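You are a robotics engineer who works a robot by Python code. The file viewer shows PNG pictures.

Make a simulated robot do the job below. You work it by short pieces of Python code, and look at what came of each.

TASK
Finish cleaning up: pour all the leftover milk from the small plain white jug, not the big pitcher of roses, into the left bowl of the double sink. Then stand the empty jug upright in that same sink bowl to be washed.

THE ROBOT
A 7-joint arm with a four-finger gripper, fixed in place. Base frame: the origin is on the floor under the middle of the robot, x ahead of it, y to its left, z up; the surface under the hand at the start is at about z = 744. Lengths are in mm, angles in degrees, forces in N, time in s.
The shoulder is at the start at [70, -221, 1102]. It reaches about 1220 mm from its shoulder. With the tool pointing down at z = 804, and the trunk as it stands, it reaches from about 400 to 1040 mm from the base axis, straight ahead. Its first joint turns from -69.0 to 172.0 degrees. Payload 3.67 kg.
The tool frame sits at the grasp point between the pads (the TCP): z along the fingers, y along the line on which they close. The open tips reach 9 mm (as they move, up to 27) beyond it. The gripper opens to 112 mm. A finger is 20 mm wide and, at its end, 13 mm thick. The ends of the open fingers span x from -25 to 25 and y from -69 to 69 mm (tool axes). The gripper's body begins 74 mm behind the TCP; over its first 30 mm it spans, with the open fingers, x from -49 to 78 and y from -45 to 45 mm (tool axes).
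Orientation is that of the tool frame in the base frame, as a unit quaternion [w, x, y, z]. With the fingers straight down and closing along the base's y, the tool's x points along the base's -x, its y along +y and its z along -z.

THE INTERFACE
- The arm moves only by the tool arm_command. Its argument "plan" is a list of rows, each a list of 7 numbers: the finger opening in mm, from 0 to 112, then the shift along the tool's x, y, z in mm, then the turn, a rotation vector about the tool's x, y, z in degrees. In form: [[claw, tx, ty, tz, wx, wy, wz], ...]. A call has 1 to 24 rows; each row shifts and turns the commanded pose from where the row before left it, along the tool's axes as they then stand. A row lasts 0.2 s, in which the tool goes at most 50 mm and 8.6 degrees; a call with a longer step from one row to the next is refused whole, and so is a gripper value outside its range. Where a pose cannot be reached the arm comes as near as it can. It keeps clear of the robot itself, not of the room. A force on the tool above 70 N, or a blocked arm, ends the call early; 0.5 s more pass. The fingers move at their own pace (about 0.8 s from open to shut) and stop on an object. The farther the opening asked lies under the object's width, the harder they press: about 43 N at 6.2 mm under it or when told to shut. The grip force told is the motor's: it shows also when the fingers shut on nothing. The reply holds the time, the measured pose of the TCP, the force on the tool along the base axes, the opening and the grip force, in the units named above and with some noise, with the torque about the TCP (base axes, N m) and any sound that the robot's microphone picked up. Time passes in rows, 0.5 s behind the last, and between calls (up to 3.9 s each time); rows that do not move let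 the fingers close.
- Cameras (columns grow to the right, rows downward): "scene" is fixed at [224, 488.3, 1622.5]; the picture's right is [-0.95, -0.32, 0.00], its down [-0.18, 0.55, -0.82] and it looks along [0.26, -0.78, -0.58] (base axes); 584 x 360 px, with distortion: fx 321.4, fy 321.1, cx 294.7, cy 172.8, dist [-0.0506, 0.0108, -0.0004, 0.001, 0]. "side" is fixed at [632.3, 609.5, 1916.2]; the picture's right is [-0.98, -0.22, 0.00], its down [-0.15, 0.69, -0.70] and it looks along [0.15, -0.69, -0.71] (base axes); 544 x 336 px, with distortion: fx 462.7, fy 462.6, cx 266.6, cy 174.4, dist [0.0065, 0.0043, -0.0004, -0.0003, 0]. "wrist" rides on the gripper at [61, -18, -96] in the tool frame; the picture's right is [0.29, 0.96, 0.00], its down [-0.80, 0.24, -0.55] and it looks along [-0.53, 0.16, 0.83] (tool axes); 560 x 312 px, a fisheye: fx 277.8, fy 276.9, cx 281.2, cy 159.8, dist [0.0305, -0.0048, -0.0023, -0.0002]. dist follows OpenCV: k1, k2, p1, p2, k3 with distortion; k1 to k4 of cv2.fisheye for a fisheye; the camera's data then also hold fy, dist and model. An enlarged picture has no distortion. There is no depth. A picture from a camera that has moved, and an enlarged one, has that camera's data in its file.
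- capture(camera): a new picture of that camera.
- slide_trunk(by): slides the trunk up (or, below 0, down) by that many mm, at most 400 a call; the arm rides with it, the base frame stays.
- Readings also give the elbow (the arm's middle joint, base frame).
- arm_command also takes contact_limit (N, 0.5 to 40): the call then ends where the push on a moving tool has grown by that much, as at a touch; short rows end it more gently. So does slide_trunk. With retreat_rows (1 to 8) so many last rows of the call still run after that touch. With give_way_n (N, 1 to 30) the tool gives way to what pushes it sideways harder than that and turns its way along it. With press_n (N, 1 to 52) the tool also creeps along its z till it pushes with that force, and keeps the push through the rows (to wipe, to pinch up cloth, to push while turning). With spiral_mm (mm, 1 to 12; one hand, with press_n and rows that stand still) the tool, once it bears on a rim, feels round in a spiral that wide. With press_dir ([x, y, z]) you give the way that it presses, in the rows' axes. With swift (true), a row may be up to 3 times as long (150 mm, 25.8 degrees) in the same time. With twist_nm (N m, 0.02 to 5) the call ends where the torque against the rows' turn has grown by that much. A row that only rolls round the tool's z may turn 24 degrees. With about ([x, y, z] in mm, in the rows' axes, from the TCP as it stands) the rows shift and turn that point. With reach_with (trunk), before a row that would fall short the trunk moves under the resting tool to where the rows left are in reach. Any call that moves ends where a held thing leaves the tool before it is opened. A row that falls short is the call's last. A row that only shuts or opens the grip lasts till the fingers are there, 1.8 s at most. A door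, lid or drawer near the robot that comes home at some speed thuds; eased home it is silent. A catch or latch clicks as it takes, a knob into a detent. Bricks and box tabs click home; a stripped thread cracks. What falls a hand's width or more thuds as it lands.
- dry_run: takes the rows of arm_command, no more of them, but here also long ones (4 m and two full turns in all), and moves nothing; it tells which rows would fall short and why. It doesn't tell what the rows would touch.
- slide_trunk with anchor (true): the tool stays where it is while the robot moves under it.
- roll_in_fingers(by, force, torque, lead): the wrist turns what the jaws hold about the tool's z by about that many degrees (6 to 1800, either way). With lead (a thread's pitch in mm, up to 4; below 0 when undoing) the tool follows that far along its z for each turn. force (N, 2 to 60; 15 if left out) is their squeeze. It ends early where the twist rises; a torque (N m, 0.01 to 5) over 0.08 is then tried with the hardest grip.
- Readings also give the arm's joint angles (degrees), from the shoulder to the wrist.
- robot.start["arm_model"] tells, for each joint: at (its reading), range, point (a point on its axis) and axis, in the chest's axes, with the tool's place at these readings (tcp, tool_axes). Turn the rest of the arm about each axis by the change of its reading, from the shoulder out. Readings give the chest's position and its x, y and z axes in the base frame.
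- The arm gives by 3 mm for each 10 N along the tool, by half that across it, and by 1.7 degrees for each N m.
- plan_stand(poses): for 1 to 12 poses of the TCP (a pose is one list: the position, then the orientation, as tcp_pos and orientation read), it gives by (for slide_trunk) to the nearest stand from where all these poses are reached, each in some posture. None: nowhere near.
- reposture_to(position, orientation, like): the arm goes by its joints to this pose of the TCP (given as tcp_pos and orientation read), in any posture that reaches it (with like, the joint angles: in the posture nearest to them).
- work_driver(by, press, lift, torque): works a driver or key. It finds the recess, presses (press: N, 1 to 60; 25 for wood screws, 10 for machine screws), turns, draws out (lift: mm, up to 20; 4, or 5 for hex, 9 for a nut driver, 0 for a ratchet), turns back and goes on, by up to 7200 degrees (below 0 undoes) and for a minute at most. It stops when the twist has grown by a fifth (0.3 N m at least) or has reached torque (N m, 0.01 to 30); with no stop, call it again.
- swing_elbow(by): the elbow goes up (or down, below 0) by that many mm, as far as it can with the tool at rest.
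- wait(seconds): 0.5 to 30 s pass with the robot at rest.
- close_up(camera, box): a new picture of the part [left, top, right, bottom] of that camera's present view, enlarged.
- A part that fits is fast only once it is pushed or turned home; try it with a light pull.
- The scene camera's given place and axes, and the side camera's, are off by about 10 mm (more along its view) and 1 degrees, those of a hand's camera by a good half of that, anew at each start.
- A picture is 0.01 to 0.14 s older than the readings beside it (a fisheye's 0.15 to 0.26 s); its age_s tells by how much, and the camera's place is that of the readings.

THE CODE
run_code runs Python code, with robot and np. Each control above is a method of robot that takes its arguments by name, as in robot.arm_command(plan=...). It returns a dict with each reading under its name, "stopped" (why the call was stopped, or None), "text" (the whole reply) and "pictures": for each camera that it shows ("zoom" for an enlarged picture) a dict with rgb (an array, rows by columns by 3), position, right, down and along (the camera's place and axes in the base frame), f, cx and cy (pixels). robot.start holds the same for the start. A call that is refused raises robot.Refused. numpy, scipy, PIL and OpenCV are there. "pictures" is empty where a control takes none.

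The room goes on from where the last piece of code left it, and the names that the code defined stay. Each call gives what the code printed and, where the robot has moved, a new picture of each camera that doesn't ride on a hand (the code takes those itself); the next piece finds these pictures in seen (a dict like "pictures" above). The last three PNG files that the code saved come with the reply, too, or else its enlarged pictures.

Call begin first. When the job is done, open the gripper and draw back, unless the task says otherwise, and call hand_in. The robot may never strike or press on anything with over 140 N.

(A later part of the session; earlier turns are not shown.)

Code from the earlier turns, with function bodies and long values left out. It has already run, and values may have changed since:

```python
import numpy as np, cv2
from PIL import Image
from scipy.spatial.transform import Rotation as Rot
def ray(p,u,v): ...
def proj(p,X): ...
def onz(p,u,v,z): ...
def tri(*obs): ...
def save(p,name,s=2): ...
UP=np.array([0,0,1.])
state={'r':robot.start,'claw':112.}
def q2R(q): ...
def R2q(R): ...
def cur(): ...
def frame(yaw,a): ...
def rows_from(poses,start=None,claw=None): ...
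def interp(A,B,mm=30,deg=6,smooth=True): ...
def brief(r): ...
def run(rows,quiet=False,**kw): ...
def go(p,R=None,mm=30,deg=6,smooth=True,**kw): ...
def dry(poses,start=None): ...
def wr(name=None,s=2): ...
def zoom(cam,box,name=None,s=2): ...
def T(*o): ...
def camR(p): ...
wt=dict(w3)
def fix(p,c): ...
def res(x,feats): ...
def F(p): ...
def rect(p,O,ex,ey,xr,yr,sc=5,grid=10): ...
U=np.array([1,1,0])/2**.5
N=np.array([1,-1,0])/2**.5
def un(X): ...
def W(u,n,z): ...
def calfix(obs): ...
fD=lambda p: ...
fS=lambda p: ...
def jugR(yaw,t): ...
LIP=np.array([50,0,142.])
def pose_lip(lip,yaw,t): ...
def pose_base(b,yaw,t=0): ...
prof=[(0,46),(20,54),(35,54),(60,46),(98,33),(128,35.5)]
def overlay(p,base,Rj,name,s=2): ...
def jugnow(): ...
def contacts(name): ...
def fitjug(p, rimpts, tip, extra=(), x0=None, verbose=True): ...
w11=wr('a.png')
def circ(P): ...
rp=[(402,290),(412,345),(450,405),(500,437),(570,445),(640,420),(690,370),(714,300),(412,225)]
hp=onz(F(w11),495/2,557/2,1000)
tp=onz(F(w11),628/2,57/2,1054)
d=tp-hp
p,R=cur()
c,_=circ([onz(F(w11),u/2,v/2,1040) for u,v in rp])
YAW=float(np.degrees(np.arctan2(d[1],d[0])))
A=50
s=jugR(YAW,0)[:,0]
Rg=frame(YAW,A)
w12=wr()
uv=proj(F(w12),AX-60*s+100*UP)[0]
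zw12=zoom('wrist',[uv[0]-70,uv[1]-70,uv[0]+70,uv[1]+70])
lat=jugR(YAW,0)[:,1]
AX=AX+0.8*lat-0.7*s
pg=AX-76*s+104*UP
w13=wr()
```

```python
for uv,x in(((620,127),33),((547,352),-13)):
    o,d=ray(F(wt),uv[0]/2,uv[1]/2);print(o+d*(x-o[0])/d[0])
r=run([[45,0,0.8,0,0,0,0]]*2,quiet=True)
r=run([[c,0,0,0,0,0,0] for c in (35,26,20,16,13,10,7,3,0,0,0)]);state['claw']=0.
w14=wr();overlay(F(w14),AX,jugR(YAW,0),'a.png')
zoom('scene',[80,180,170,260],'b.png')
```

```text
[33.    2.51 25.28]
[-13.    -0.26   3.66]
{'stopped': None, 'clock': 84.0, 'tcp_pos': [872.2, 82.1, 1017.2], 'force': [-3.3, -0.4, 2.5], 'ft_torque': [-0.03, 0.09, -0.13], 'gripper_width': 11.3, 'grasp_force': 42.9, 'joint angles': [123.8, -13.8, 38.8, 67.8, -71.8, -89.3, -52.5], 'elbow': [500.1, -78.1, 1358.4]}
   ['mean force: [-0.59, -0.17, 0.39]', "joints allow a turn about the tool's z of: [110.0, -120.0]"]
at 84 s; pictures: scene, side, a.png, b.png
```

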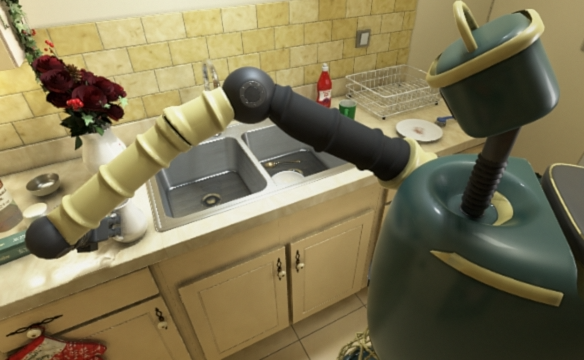

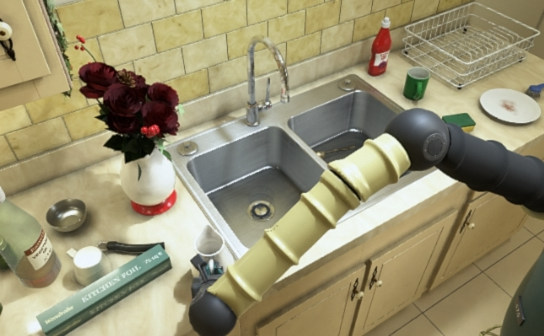

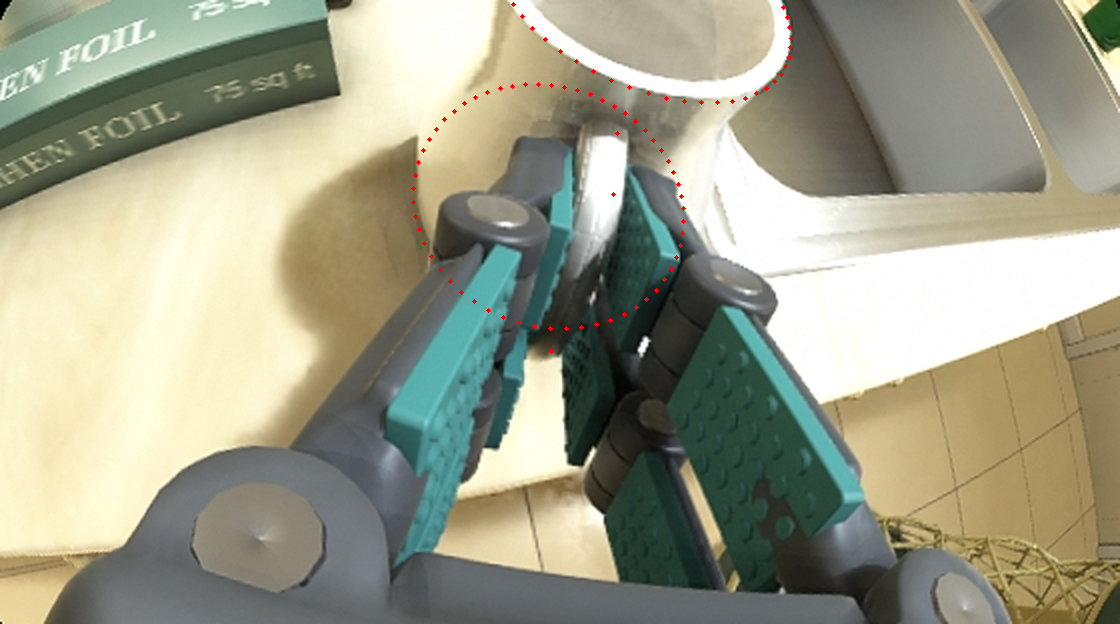

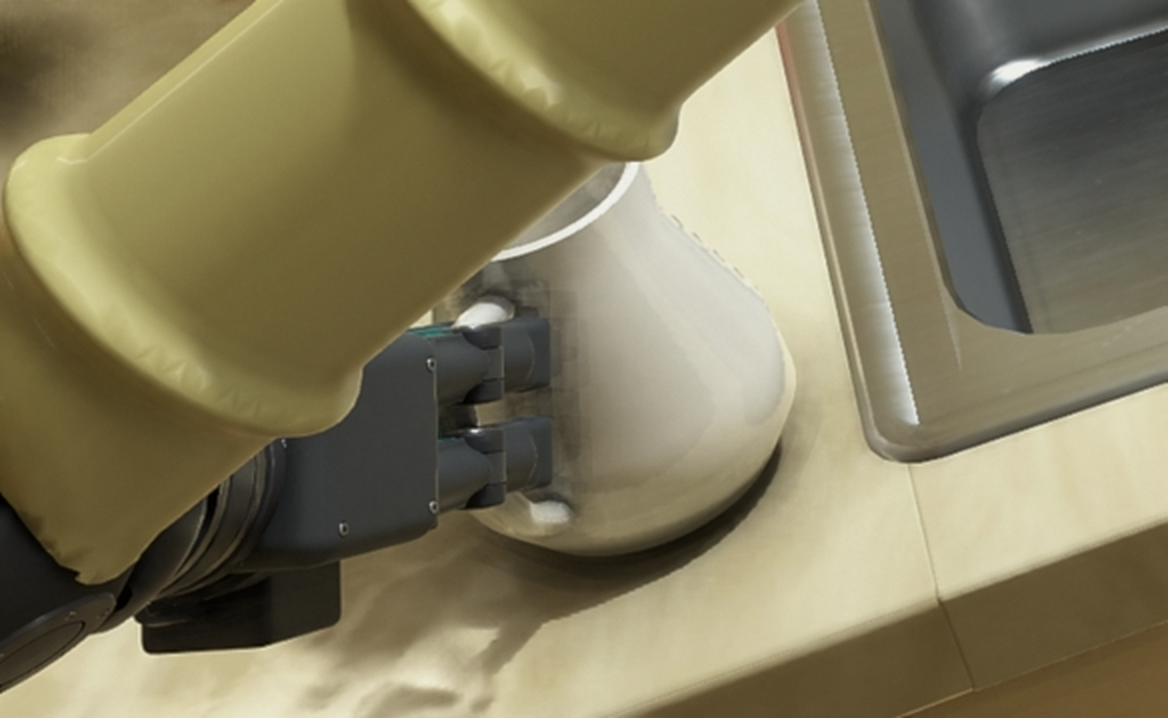

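```python
pG,RG=cur(); tcpJ=jugR(YAW,0).T@(pG-AX); print(tcpJ);tcpJ[1]=0
go(pG+12*UP,Rg,mm=3)
wa=wr()
r=robot.wait(seconds=4);brief(r);state['r']=r
w15=wr();overlay(F(w15),*jugnow(),'a.png')
def strip(ps,name,box=(230,0,420,110),s=3):
    Image.fromarray(np.vstack([cv2.resize(p['rgb'][box[1]:box[3],box[0]:box[2]],None,fx=s,fy=s,interpolation=cv2.INTER_CUBIC) for p in ps])).save(name)
strip([w14,wa,w15],'b.png')
```

```text
[-76.57   0.7  105.2 ]
{'stopped': None, 'clock': 86.0, 'tcp_pos': [873.3, 81.6, 1029.0], 'force': [-0.2, 0.8, -4.9], 'ft_torque': [0.3, 0.13, -0.03], 'gripper_width': 11.3, 'grasp_force': 42.8, 'joint angles': [124.4, -13.8, 39.2, 67.4, -72.0, -90.2, -53.4], 'elbow': [496.5, -73.7, 1362.5]}
   ["joints allow a turn about the tool's z of: [110.0, -120.0]"]
  err [ 1.1 -0.5 -0.2] 0.51
{'stopped': None, 'clock': 90.0, 'tcp_pos': [872.2, 81.6, 1027.8], 'force': [-0.1, -1.1, -4.7], 'ft_torque': [0.33, 0.11, 0.03], 'gripper_width': 11.3, 'grasp_force': 43.6, 'joint angles': [124.4, -13.8, 39.2, 67.3, -72.1, -90.2, -53.4], 'elbow': [498.0, -75.7, 1360.5]}
   ['mean force: [0.11, -0.11, -4.57]']
at 90 s; pictures: scene, side, a.png, b.png
```

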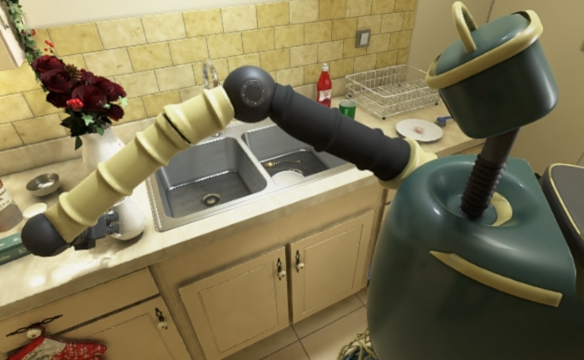

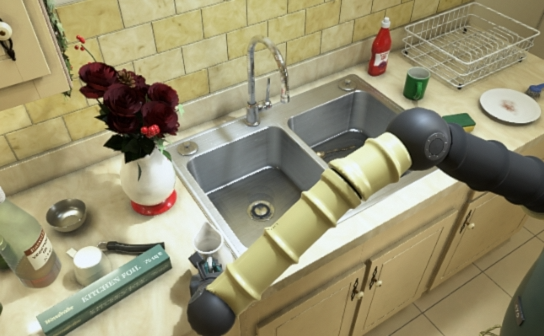

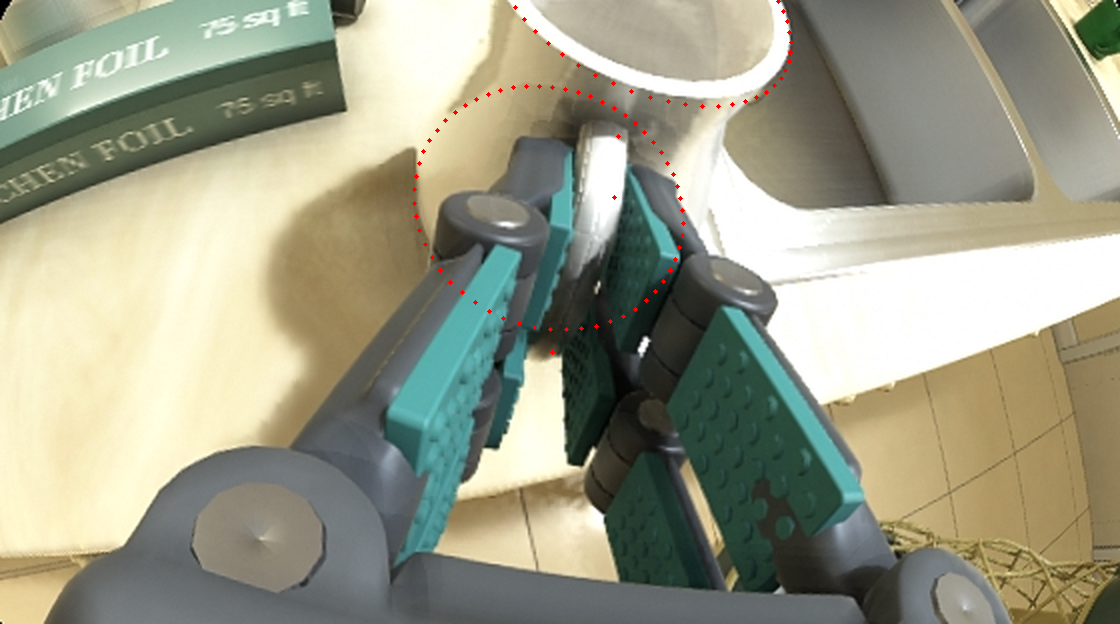

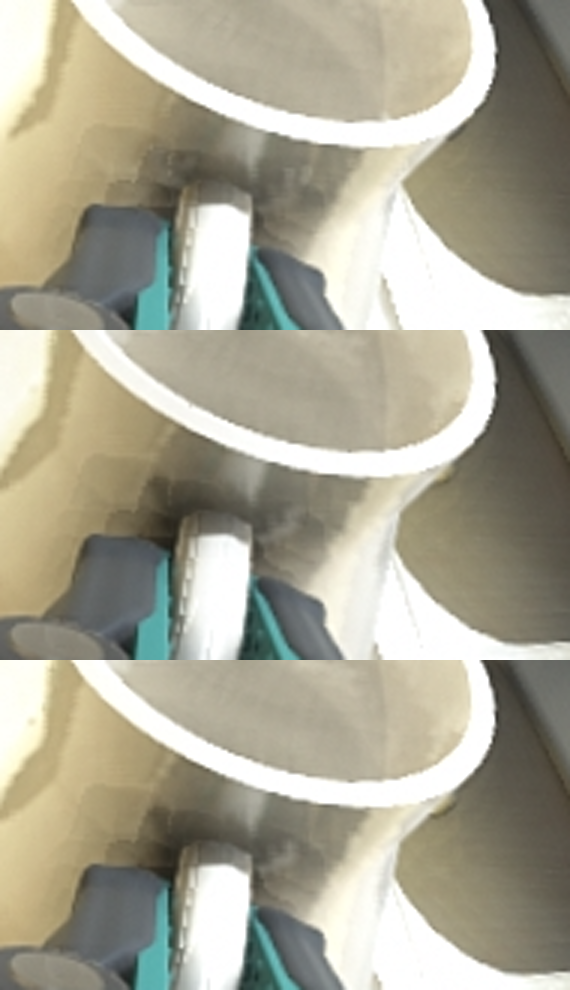

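```python
th=np.linspace(0,2*np.pi,16,endpoint=False)
JP=np.vstack([np.c_[r*np.cos(th),r*np.sin(th),np.full(16,h)] for h,r in prof]+[[LIP,[-80,0,80],[-70,0,50]]])
GP=np.array([[x,y,z] for x in(-50,36) for y in(-45,45) for z in(-74,-100,-125,-150,-175)]+[[x,y,z] for x in(45,85) for y in(-40,5) for z in(-76,-120)],float)
sph=Rot.random(60,random_state=0).apply([0,0,52.])+[0,0,-221]
GP=np.vstack([GP,sph])
def clear(P):
    Q=np.c_[P@U,P@N,P[:,2]]
    q=np.abs(Q[:,:2]-[358,834])-np.array([170,202])+50
    inside=-(np.linalg.norm(np.maximum(q,0),axis=1)+np.minimum(q.max(1),0)-50)
    dz=Q[:,2]-916
    d=np.where(inside>0,np.where(dz>0,np.hypot(inside,dz),np.minimum(inside,Q[:,2]-744)),dz)
    fa=np.array([[245,915,z] for z in range(1110,1220,15)]+[[243,950,1245],[242,1000,1260]])
    df=np.linalg.norm(Q[:,None]-fa,axis=2).min()-15
    dr=np.linalg.norm(Q-[670,920,1230],axis=1).min()-150
    return np.array([d.min(),df,dr])
def report(path,start=None):
    prev=start or cur()
    for p,R in path:
        cj=[];cg=[]
        for pp,RR in interp(prev,(p,R),10,3,False):
            Rj=RR@frame(0,A).T;cj.append(clear(pp+(JP-tcpJ)@Rj.T));cg.append(clear(pp+GP@RR.T))
        print('tcp',un(p).round(),'wrist',un(p-221*R[:,2]).round(),'jug',np.min(cj,0).round(),'hand',np.min(cg,0).round());prev=(p,R)
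PY=-130
pre=[(cur()[0]+35*UP,Rg),pose_base(W(400,760,959),-85),pose_lip(W(325,775,1040),-112,30),pose_lip(W(320,775,930),PY,58)]
keys=[(58,320,930),(70,325,880),(85,335,850),(100,350,845),(115,370,850),(128,390,860),(138,400,870)]
def pourpose(t):
    k=np.array(keys);return pose_lip(W(np.interp(t,k[:,0],k[:,1]),775,np.interp(t,k[:,0],k[:,2])),PY,t)
path=pre+[pourpose(k[0]) for k in keys[1:]]
report(path);dry(path)
```

```text
tcp [ 674.  559. 1063.] wrist [ 740.  403. 1205.] jug [ 16. 435. 130.] hand [129. 544. 205.]
tcp [ 449.  701. 1064.] wrist [ 558.  572. 1206.] jug [ 42. 155. 122.] hand [156. 284. 122.]
tcp [ 443.  725. 1071.] wrist [ 512.  695. 1279.] jug [ 62. 145. 166.] hand [161. 196.  75.]
tcp [ 418.  766. 1018.] wrist [ 387.  769. 1237.] jug [ 41. 164. 194.] hand [194. 110.  70.]
tcp [403. 768. 986.] wrist [ 327.  775. 1194.] jug [ 37. 204. 211.] hand [157.  96. 113.]
tcp [383. 771. 973.] wrist [ 256.  782. 1154.] jug [ 38. 223. 229.] hand [108.  70. 159.]
tcp [364. 774. 976.] wrist [ 196.  789. 1118.] jug [ 38. 224. 210.] hand [ 77.  65. 203.]
tcp [350. 777. 980.] wrist [ 150.  794. 1074.] jug [ 31. 206. 191.] hand [ 42.  69. 235.]
tcp [341. 779. 982.] wrist [ 126.  798. 1028.] jug [ 31. 194. 177.] hand [ 20.  72. 267.]
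tcp [331. 781. 982.] wrist [111. 800. 990.] jug [ 46. 184. 171.] hand [ 18.  85. 293.]
every row is in reach
at 90 s; pictures: scene, side
```

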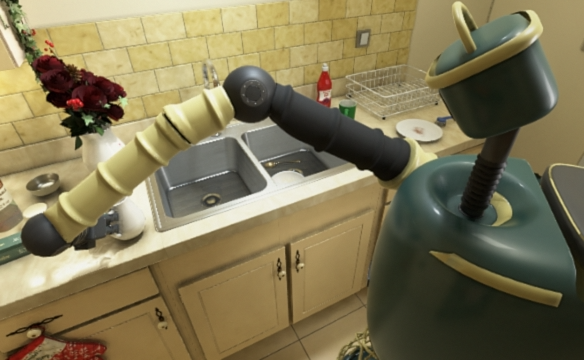

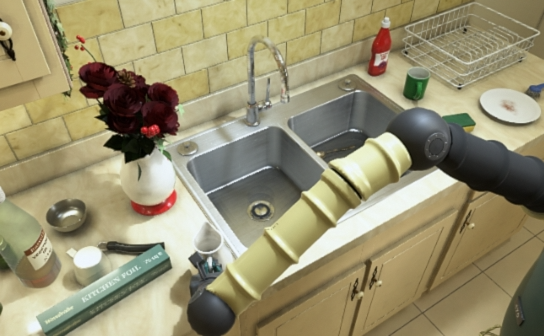

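```python
keys=[(58,320,930),(70,325,880),(85,335,850),(100,350,845),(115,370,853),(128,392,873),(138,402,890)]
go(*pre[0],mm=8,quiet=True)
go(*pre[1],mm=14,deg=2.5,quiet=True)
go(*pre[2],mm=12,deg=3,quiet=True)
go(*pre[3],mm=10,deg=3)
r=robot.wait(seconds=2);brief(r);state['r']=r
w16=wr();overlay(F(w16),*jugnow(),'a.png')
zoom('scene',[140,100,290,225],'b.png');zoom('side',[180,110,360,260],'c.png')
```

```text
err [-0.6 -1.8  0.3] 0.25
  err [0.43 0.18 1.  ] 0.46
  err [ 1.33  0.21 -1.42] 0.67
{'stopped': None, 'clock': 104.5, 'tcp_pos': [838.2, -244.8, 1018.7], 'force': [0.0, -0.2, -4.7], 'ft_torque': [-0.01, 0.01, 0.0], 'gripper_width': 11.3, 'grasp_force': 43.0, 'joint angles': [132.9, 33.4, 37.5, 89.5, -49.5, -62.2, -18.7], 'elbow': [417.3, -490.0, 1383.5]}
   ["joints allow a turn about the tool's z of: [250.0, -160.0]"]
  err [0.74 1.65 0.86] 0.33
{'stopped': None, 'clock': 106.5, 'tcp_pos': [838.3, -244.6, 1018.6], 'force': [-0.7, -0.2, -3.9], 'ft_torque': [-0.03, 0.0, -0.03], 'gripper_width': 11.3, 'grasp_force': 42.7, 'joint angles': [133.0, 33.6, 37.5, 89.7, -49.7, -61.7, -18.6], 'elbow': [416.9, -489.0, 1386.5]}
   ['mean force: [0.19, -0.04, -4.59]']
at 106 s; pictures: scene, side, a.png, b.png, c.png
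```

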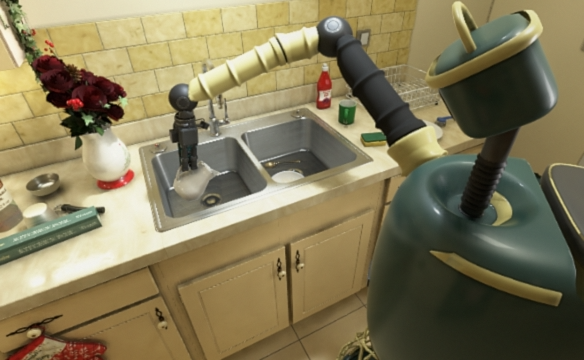

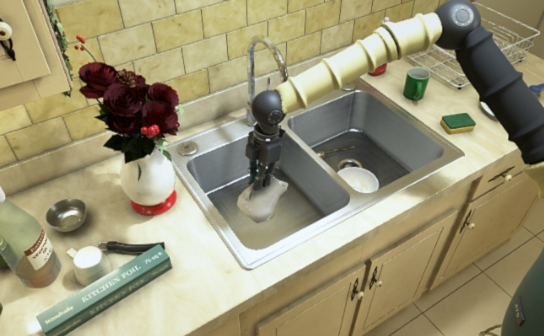

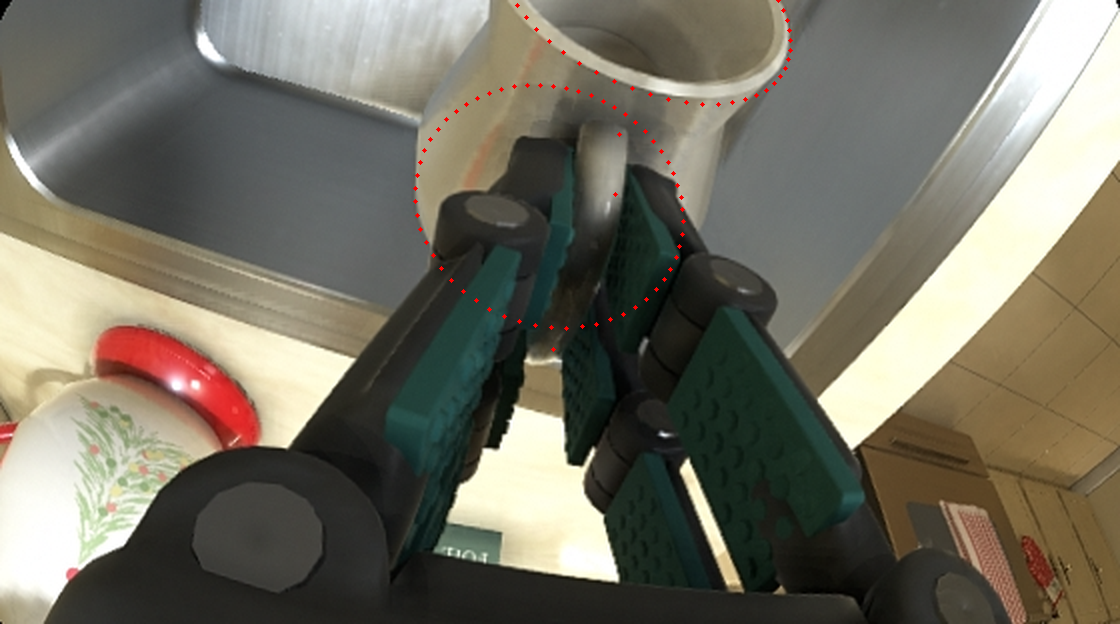

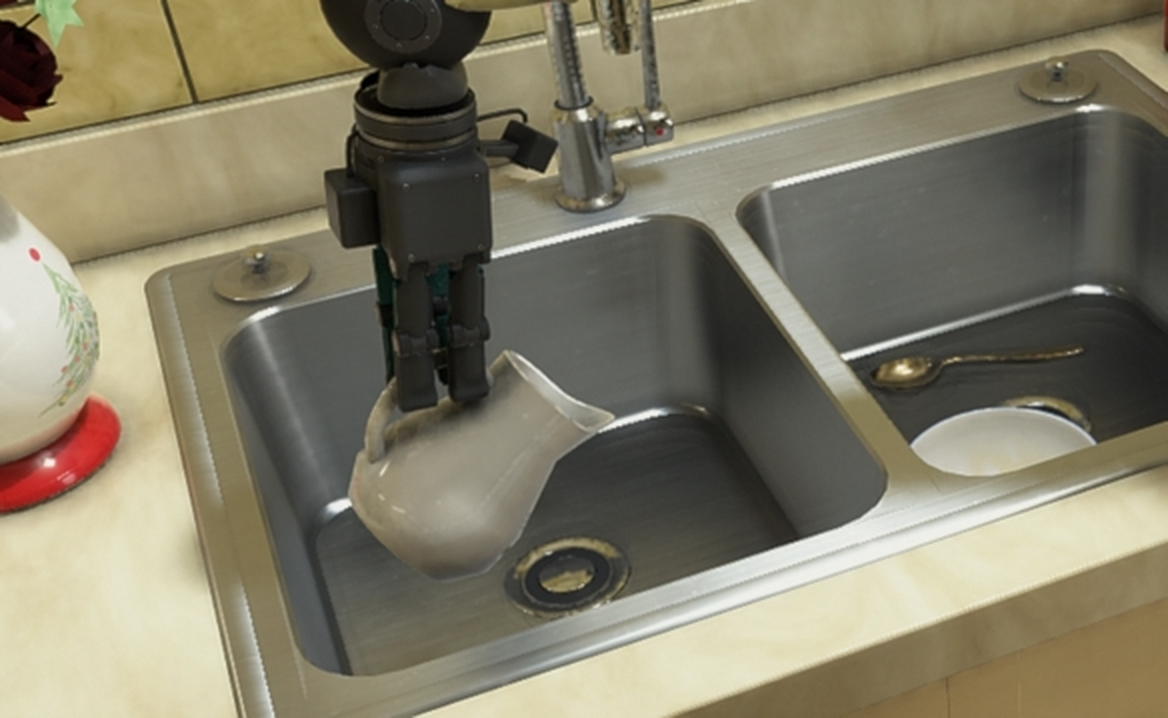

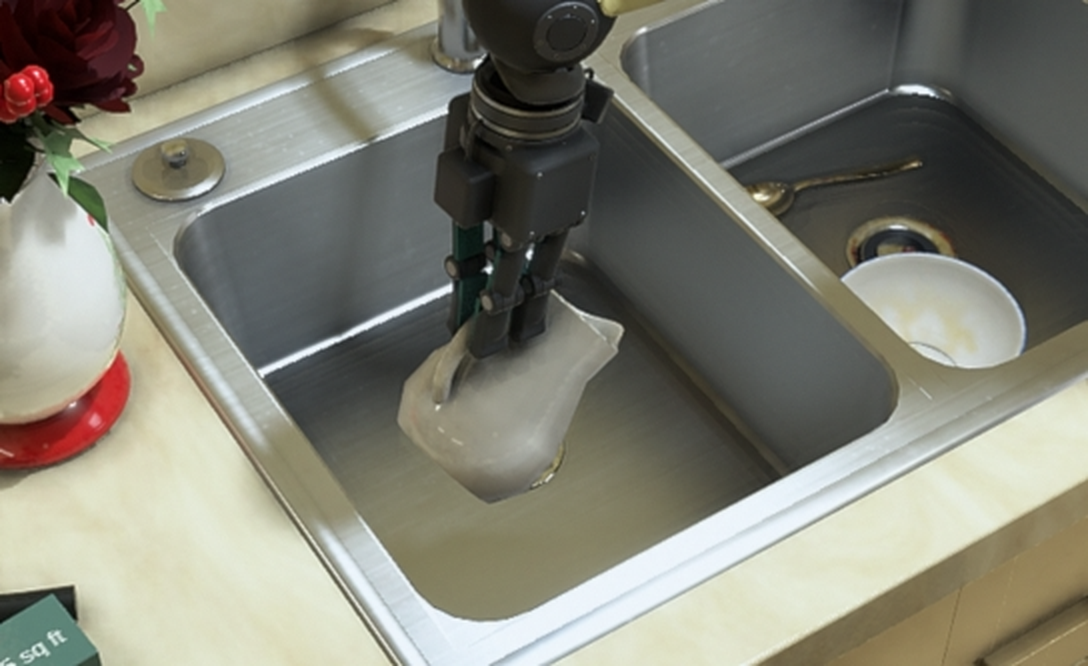

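```python
run(rows_from([pourpose(t) for t in np.r_[58.5,59.5,np.arange(61,85.1,1.5)]]))
run(rows_from([pourpose(t) for t in np.arange(86,98.1,0.75)]))
zoom('scene',[140,100,290,225],'b.png');zoom('side',[180,110,360,260],'c.png');wr('a.png')
print(un(jugnow()[0]+jugnow()[1]@LIP))
```

```text
{'stopped': None, 'clock': 110.6, 'tcp_pos': [816.5, -276.3, 973.0], 'force': [0.4, 0.4, -4.2], 'ft_torque': [-0.15, 0.13, 0.01], 'gripper_width': 11.3, 'grasp_force': 42.9, 'joint angles': [131.4, 51.4, 38.8, 102.6, -54.9, -36.5, -22.2], 'elbow': [344.7, -611.5, 1305.9]}
   ["joints allow a turn about the tool's z of: [290.0, -160.0]"]
{'stopped': None, 'clock': 115.0, 'tcp_pos': [804.2, -287.5, 974.6], 'force': [-0.4, -1.1, -3.6], 'ft_torque': [-0.18, 0.13, -0.03], 'gripper_width': 11.3, 'grasp_force': 42.9, 'joint angles': [128.8, 59.9, 42.1, 106.6, -53.8, -27.4, -28.7], 'elbow': [308.5, -659.7, 1259.0]}
   ["joints allow a turn about the tool's z of: [300.0, -150.0]"]
[346.1  773.9  844.22]
at 118 s; pictures: scene, side, b.png, c.png, a.png
```

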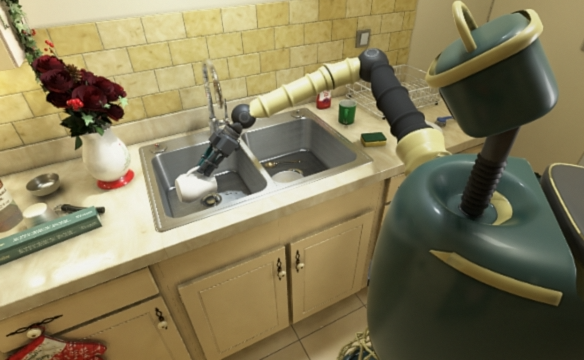

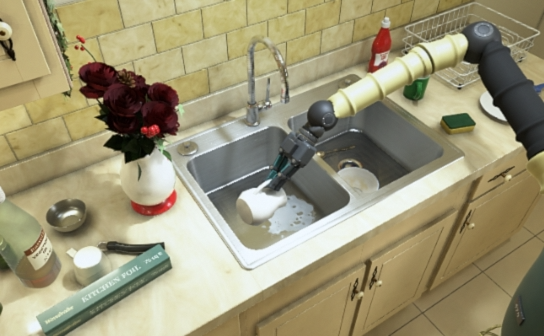

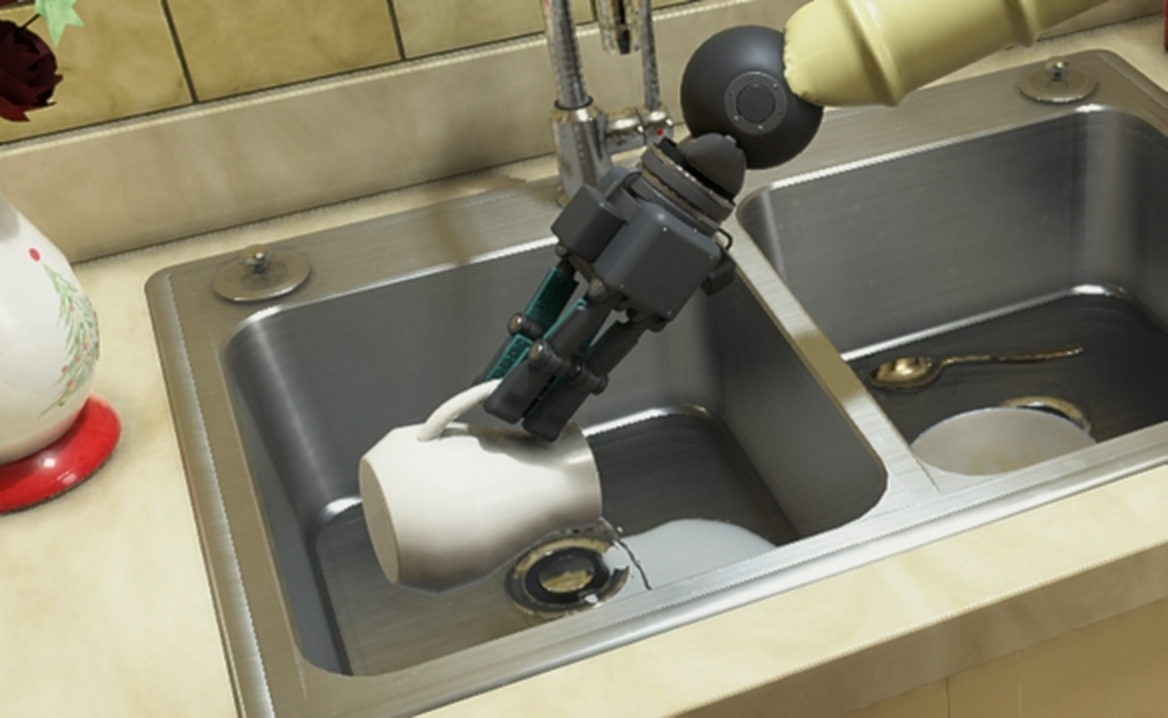

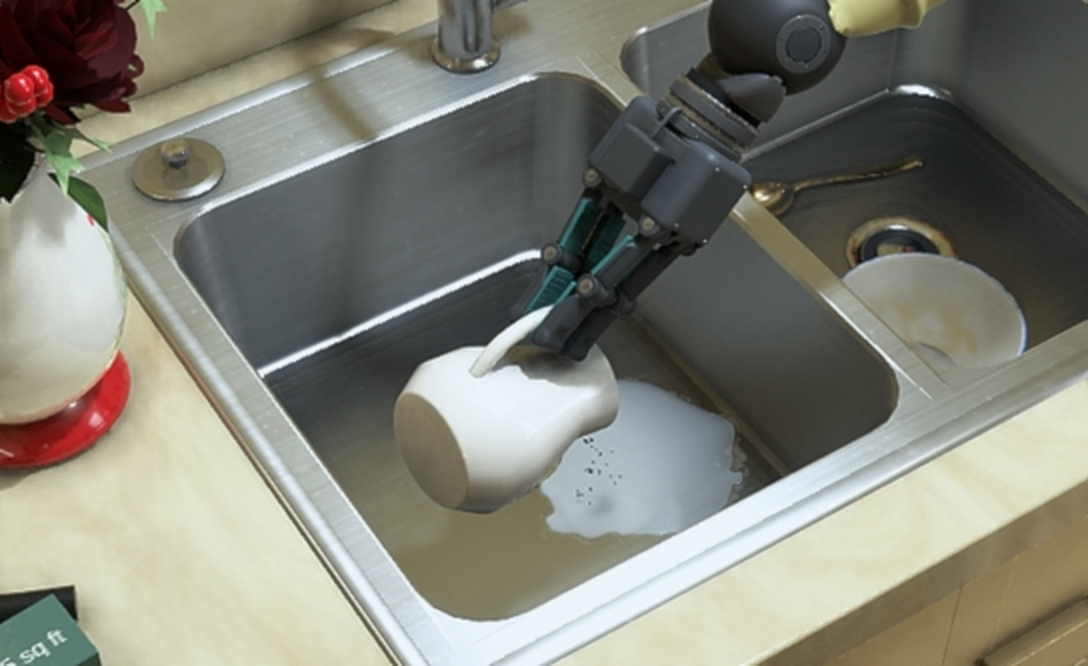

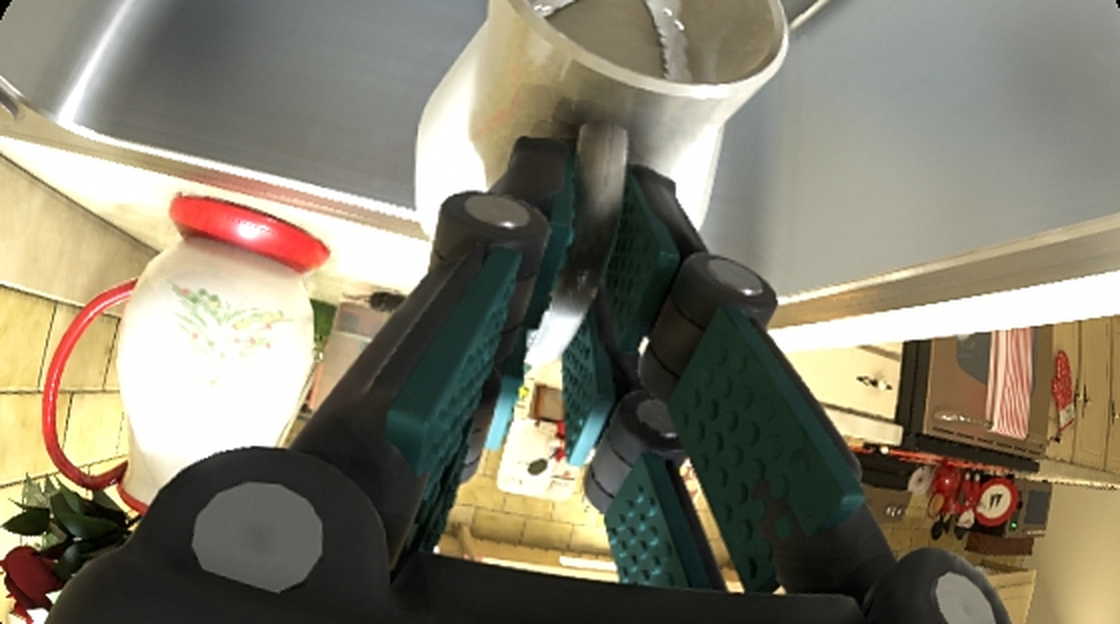

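```python
run(rows_from([pourpose(t) for t in np.arange(99,120.1,1.0)]))
r=robot.wait(seconds=2);brief(r);state['r']=r
zoom('scene',[140,100,290,225],'b.png');zoom('side',[180,110,360,260],'c.png');wr('a.png')
print(un(jugnow()[0]+jugnow()[1]@LIP))
```

```text
{'stopped': None, 'clock': 125.1, 'tcp_pos': [796.0, -302.9, 989.4], 'force': [0.5, 0.3, -3.2], 'ft_torque': [-0.21, 0.22, 0.0], 'gripper_width': 11.3, 'grasp_force': 42.9, 'joint angles': [107.5, 72.4, 64.7, 109.3, -34.8, -17.1, -56.7], 'elbow': [257.0, -707.6, 1143.8]}
   ["joints allow a turn about the tool's z of: [320.0, -130.0]"]
{'stopped': None, 'clock': 127.4, 'tcp_pos': [796.0, -303.0, 989.3], 'force': [-0.3, 1.2, -3.9], 'ft_torque': [-0.18, 0.16, 0.0], 'gripper_width': 11.3, 'grasp_force': 43.0, 'joint angles': [107.5, 72.4, 64.7, 109.3, -34.9, -17.1, -56.7], 'elbow': [257.0, -707.6, 1143.8]}
   ['mean force: [0.04, 0.0, -3.51]']
[380.49 774.33 861.43]
at 127 s; pictures: scene, side, b.png, c.png, a.png
```

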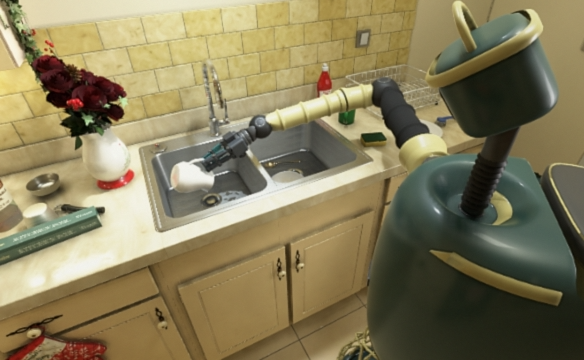

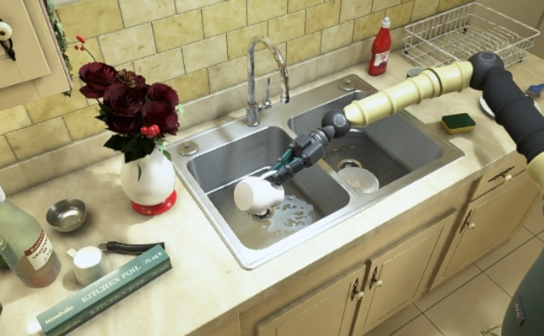

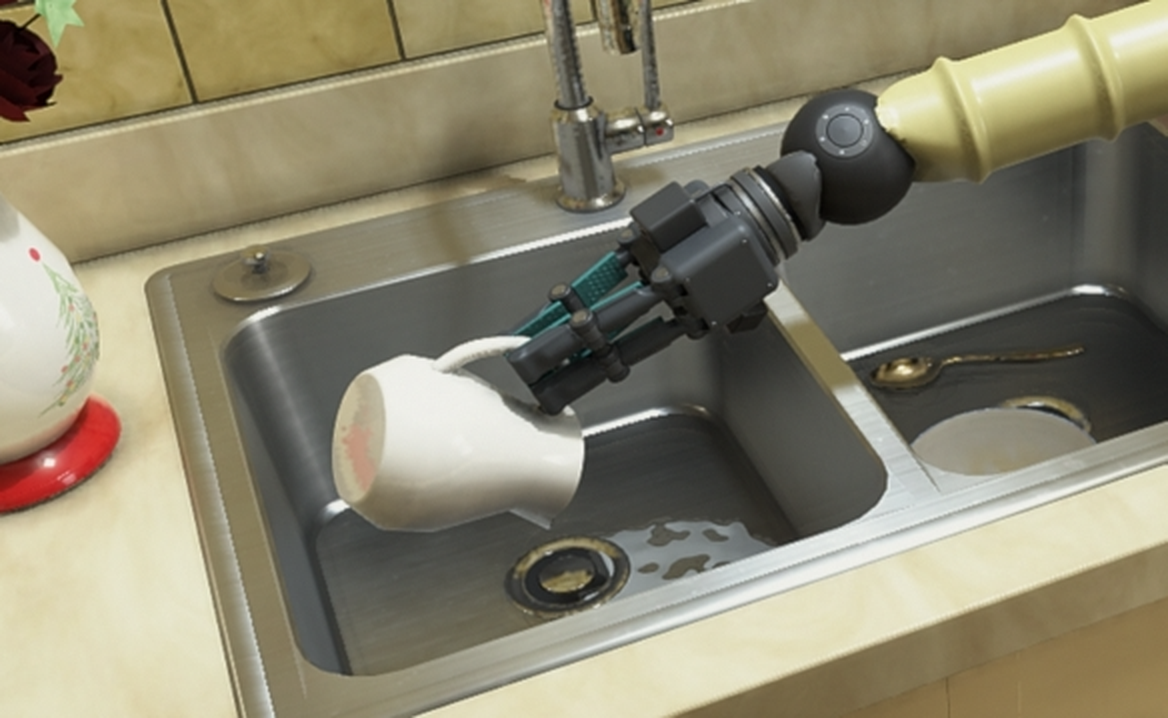

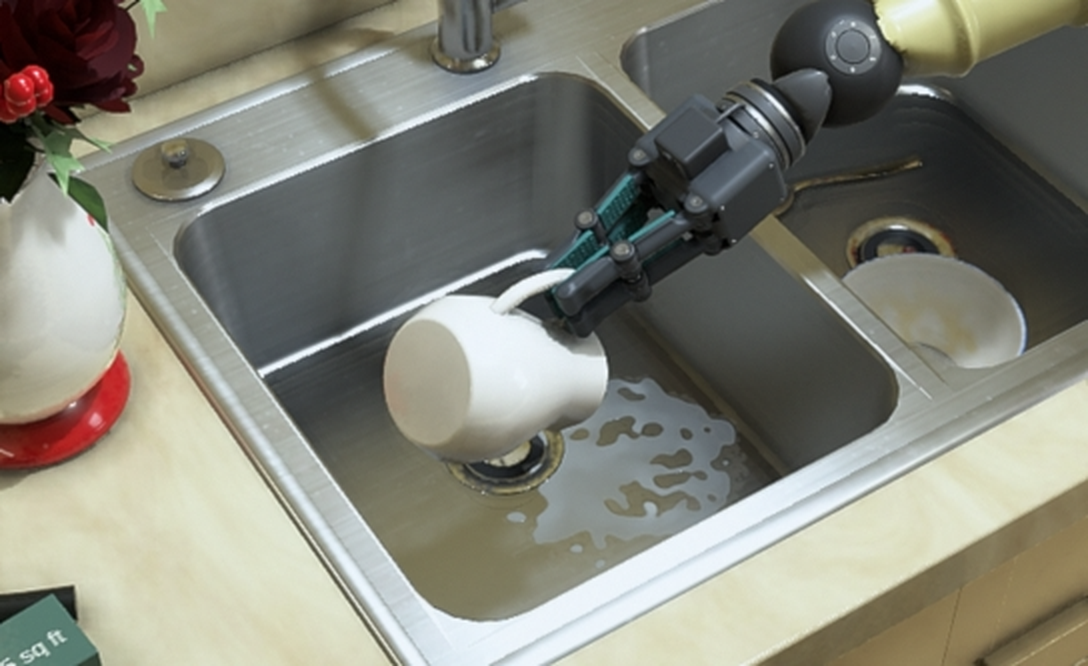

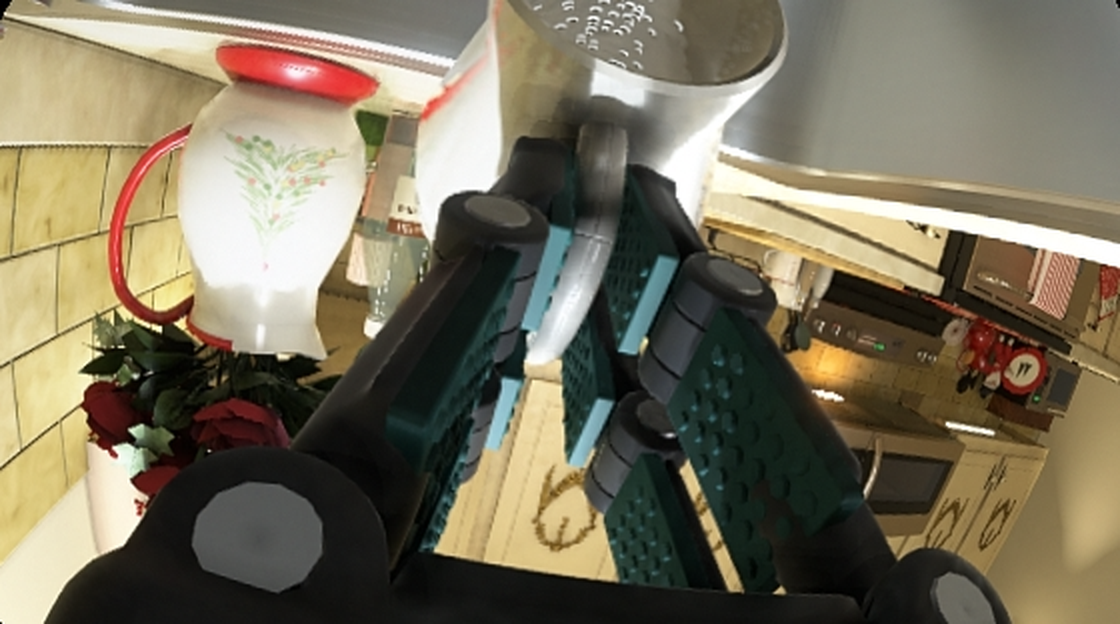

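```python
tt=120
for t2 in (125,130,135):
    r=run(rows_from([pourpose(t) for t in np.arange(tt+1,t2+.1,1.0)]));tt=t2
    if r['stopped'] or r['elbow'][2]<1085: break
r=robot.wait(seconds=6);brief(r);state['r']=r;print(tt)
zoom('scene',[140,100,290,225],'b.png');zoom('wrist',[230,0,410,100],'a.png')
```

```text
{'stopped': None, 'clock': 128.8, 'tcp_pos': [793.5, -307.3, 993.4], 'force': [0.1, -0.8, -3.6], 'ft_torque': [-0.22, 0.16, 0.0], 'gripper_width': 11.3, 'grasp_force': 42.9, 'joint angles': [99.5, 74.2, 73.1, 109.4, -27.0, -16.4, -66.4], 'elbow': [244.4, -710.6, 1118.6]}
   ["joints allow a turn about the tool's z of: [320.0, -130.0]"]
{'stopped': None, 'clock': 130.2, 'tcp_pos': [792.2, -310.5, 996.8], 'force': [0.1, 0.2, -3.9], 'ft_torque': [-0.17, 0.21, -0.02], 'gripper_width': 11.3, 'grasp_force': 41.9, 'joint angles': [88.0, 75.3, 84.7, 109.6, -16.1, -15.4, -79.1], 'elbow': [238.6, -713.4, 1090.6]}
   ["joints allow a turn about the tool's z of: [320.0, -130.0]"]
{'stopped': None, 'clock': 131.8, 'tcp_pos': [790.7, -313.8, 1000.3], 'force': [-0.2, 0.3, -3.6], 'ft_torque': [-0.25, 0.2, -0.01], 'gripper_width': 11.3, 'grasp_force': 43.5, 'joint angles': [76.0, 75.8, 96.7, 109.3, -4.4, -16.2, -92.6], 'elbow': [230.8, -715.9, 1067.7]}
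   ["joints allow a turn about the tool's z of: [330.0, -120.0]"]
{'stopped': None, 'clock': 137.8, 'tcp_pos': [790.6, -313.9, 1000.1], 'force': [0.0, 0.1, -3.5], 'ft_torque': [-0.23, 0.2, 0.0], 'gripper_width': 11.3, 'grasp_force': 43.1, 'joint angles': [76.0, 75.7, 96.7, 109.3, -4.4, -16.2, -92.6], 'elbow': [230.8, -715.9, 1067.7]}
   ['mean force: [-0.13, -0.03, -3.5]']
135
at 138 s; pictures: scene, side, b.png, a.png
```

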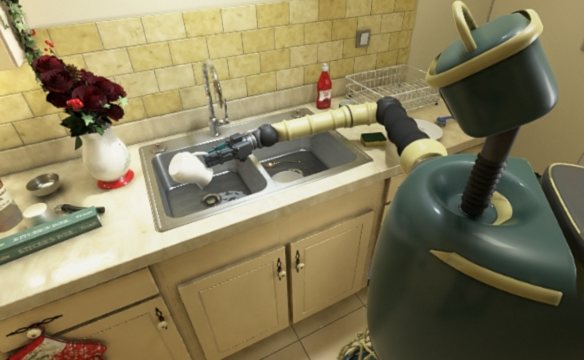

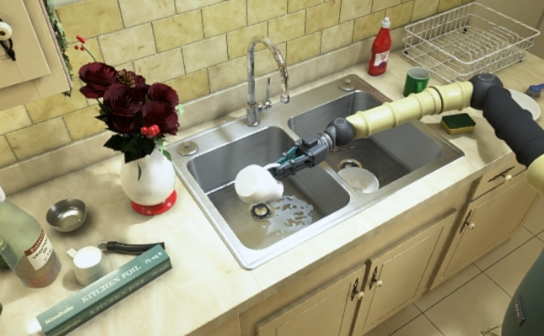

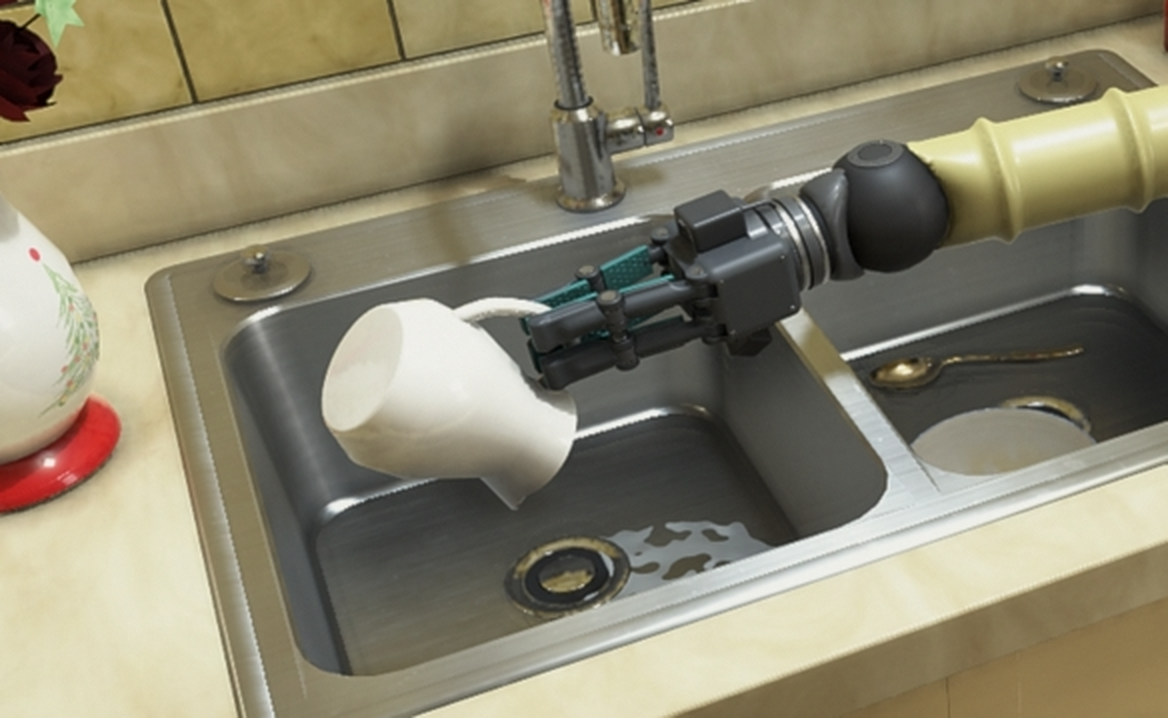

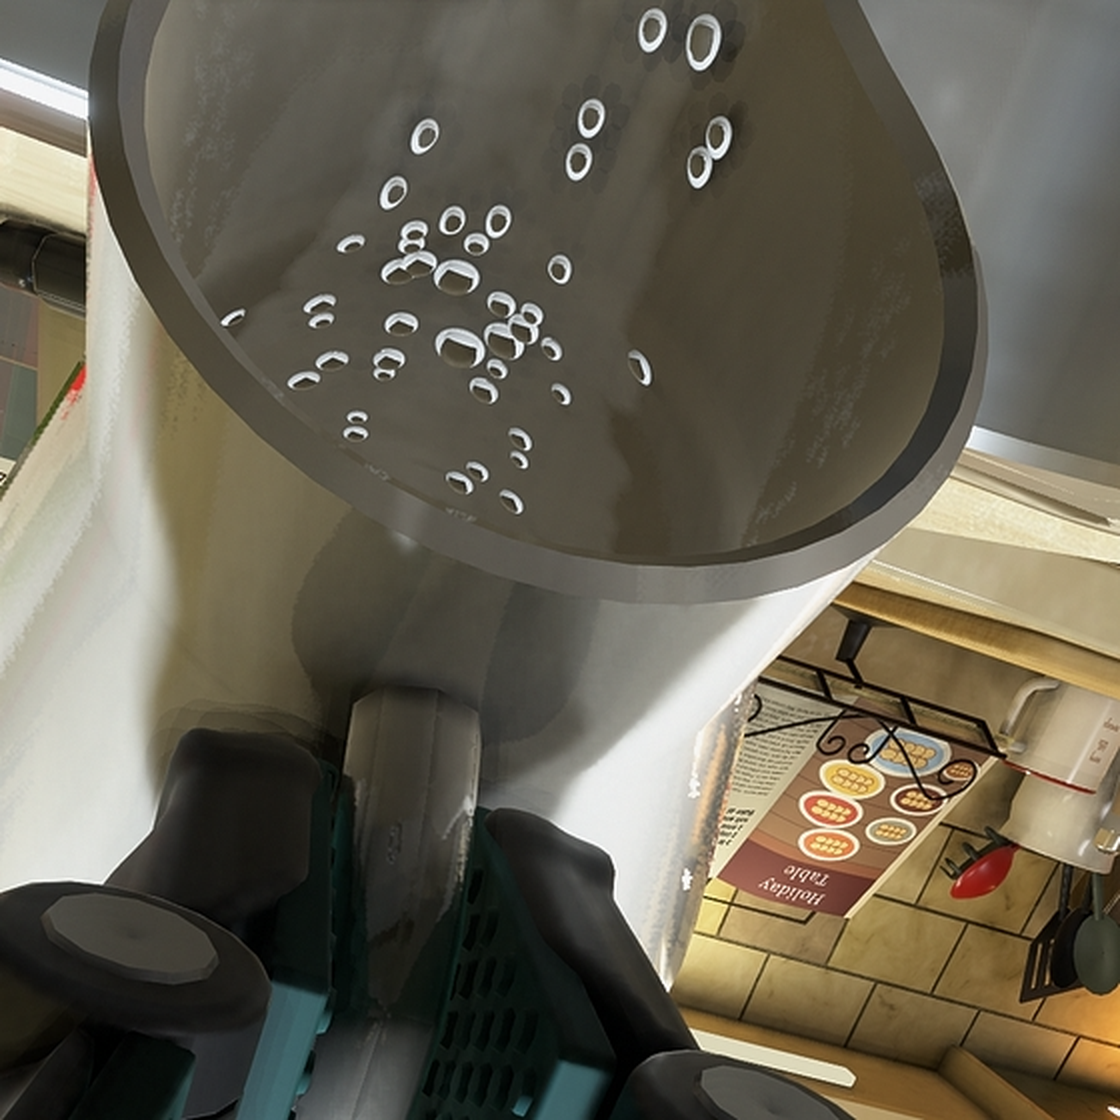

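```python
r=robot.wait(seconds=5);brief(r);state['r']=r
for t2 in (128,118,100,80,58):
    n=int(np.ceil((tt-t2)/1.5))
    r=run(rows_from([pourpose(t) for t in np.linspace(tt,t2,n+1)[1:]]));tt=t2
    if r['stopped'] or r['elbow'][2]<1055: break
print(tt)
```

```text
{'stopped': None, 'clock': 142.8, 'tcp_pos': [790.6, -313.9, 1000.1], 'force': [-0.5, -0.3, -4.3], 'ft_torque': [-0.24, 0.18, -0.03], 'gripper_width': 11.3, 'grasp_force': 42.6, 'joint angles': [76.0, 75.7, 96.7, 109.3, -4.4, -16.2, -92.6], 'elbow': [230.8, -715.9, 1067.7]}
   ['mean force: [0.0, 0.01, -3.55]']
{'stopped': None, 'clock': 144.2, 'tcp_pos': [793.1, -309.8, 996.2], 'force': [-0.3, 0.0, -2.9], 'ft_torque': [-0.24, 0.16, -0.03], 'gripper_width': 11.3, 'grasp_force': 42.7, 'joint angles': [93.0, 74.8, 79.7, 109.4, -21.0, -15.8, -73.5], 'elbow': [241.9, -712.3, 1105.4]}
   ["joints allow a turn about the tool's z of: [320.0, -130.0]"]
{'stopped': None, 'clock': 145.9, 'tcp_pos': [796.5, -302.5, 987.1], 'force': [0.1, 0.4, -3.3], 'ft_torque': [-0.17, 0.15, 0.01], 'gripper_width': 11.3, 'grasp_force': 43.1, 'joint angles': [110.8, 71.5, 61.3, 109.0, -37.8, -18.1, -53.1], 'elbow': [256.5, -706.0, 1157.5]}
   ["joints allow a turn about the tool's z of: [320.0, -140.0]"]
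{'stopped': None, 'clock': 148.8, 'tcp_pos': [804.1, -287.8, 976.8], 'force': [0.2, 0.7, -4.0], 'ft_torque': [-0.17, 0.17, -0.02], 'gripper_width': 11.3, 'grasp_force': 42.8, 'joint angles': [126.9, 61.6, 44.4, 107.0, -54.1, -26.5, -29.6], 'elbow': [301.1, -664.3, 1243.3]}
   ["joints allow a turn about the tool's z of: [300.0, -150.0]"]
{'stopped': None, 'clock': 151.8, 'tcp_pos': [819.0, -271.1, 977.6], 'force': [0.5, -0.3, -3.9], 'ft_torque': [-0.1, 0.09, 0.0], 'gripper_width': 11.3, 'grasp_force': 42.9, 'joint angles': [131.4, 48.7, 39.5, 100.8, -55.8, -41.3, -19.7], 'elbow': [357.3, -597.0, 1318.1]}
   ["joints allow a turn about the tool's z of: [280.0, -160.0]"]
{'stopped': None, 'clock': 155.3, 'tcp_pos': [840.1, -245.1, 1018.5], 'force': [0.6, -0.5, -4.3], 'ft_torque': [0.0, -0.01, 0.02], 'gripper_width': 11.3, 'grasp_force': 43.3, 'joint angles': [132.6, 33.7, 38.1, 89.6, -50.4, -62.1, -18.6], 'elbow': [418.2, -492.2, 1377.9]}
   ["joints allow a turn about the tool's z of: [250.0, -160.0]"]
58
at 155 s; pictures: scene, side
```

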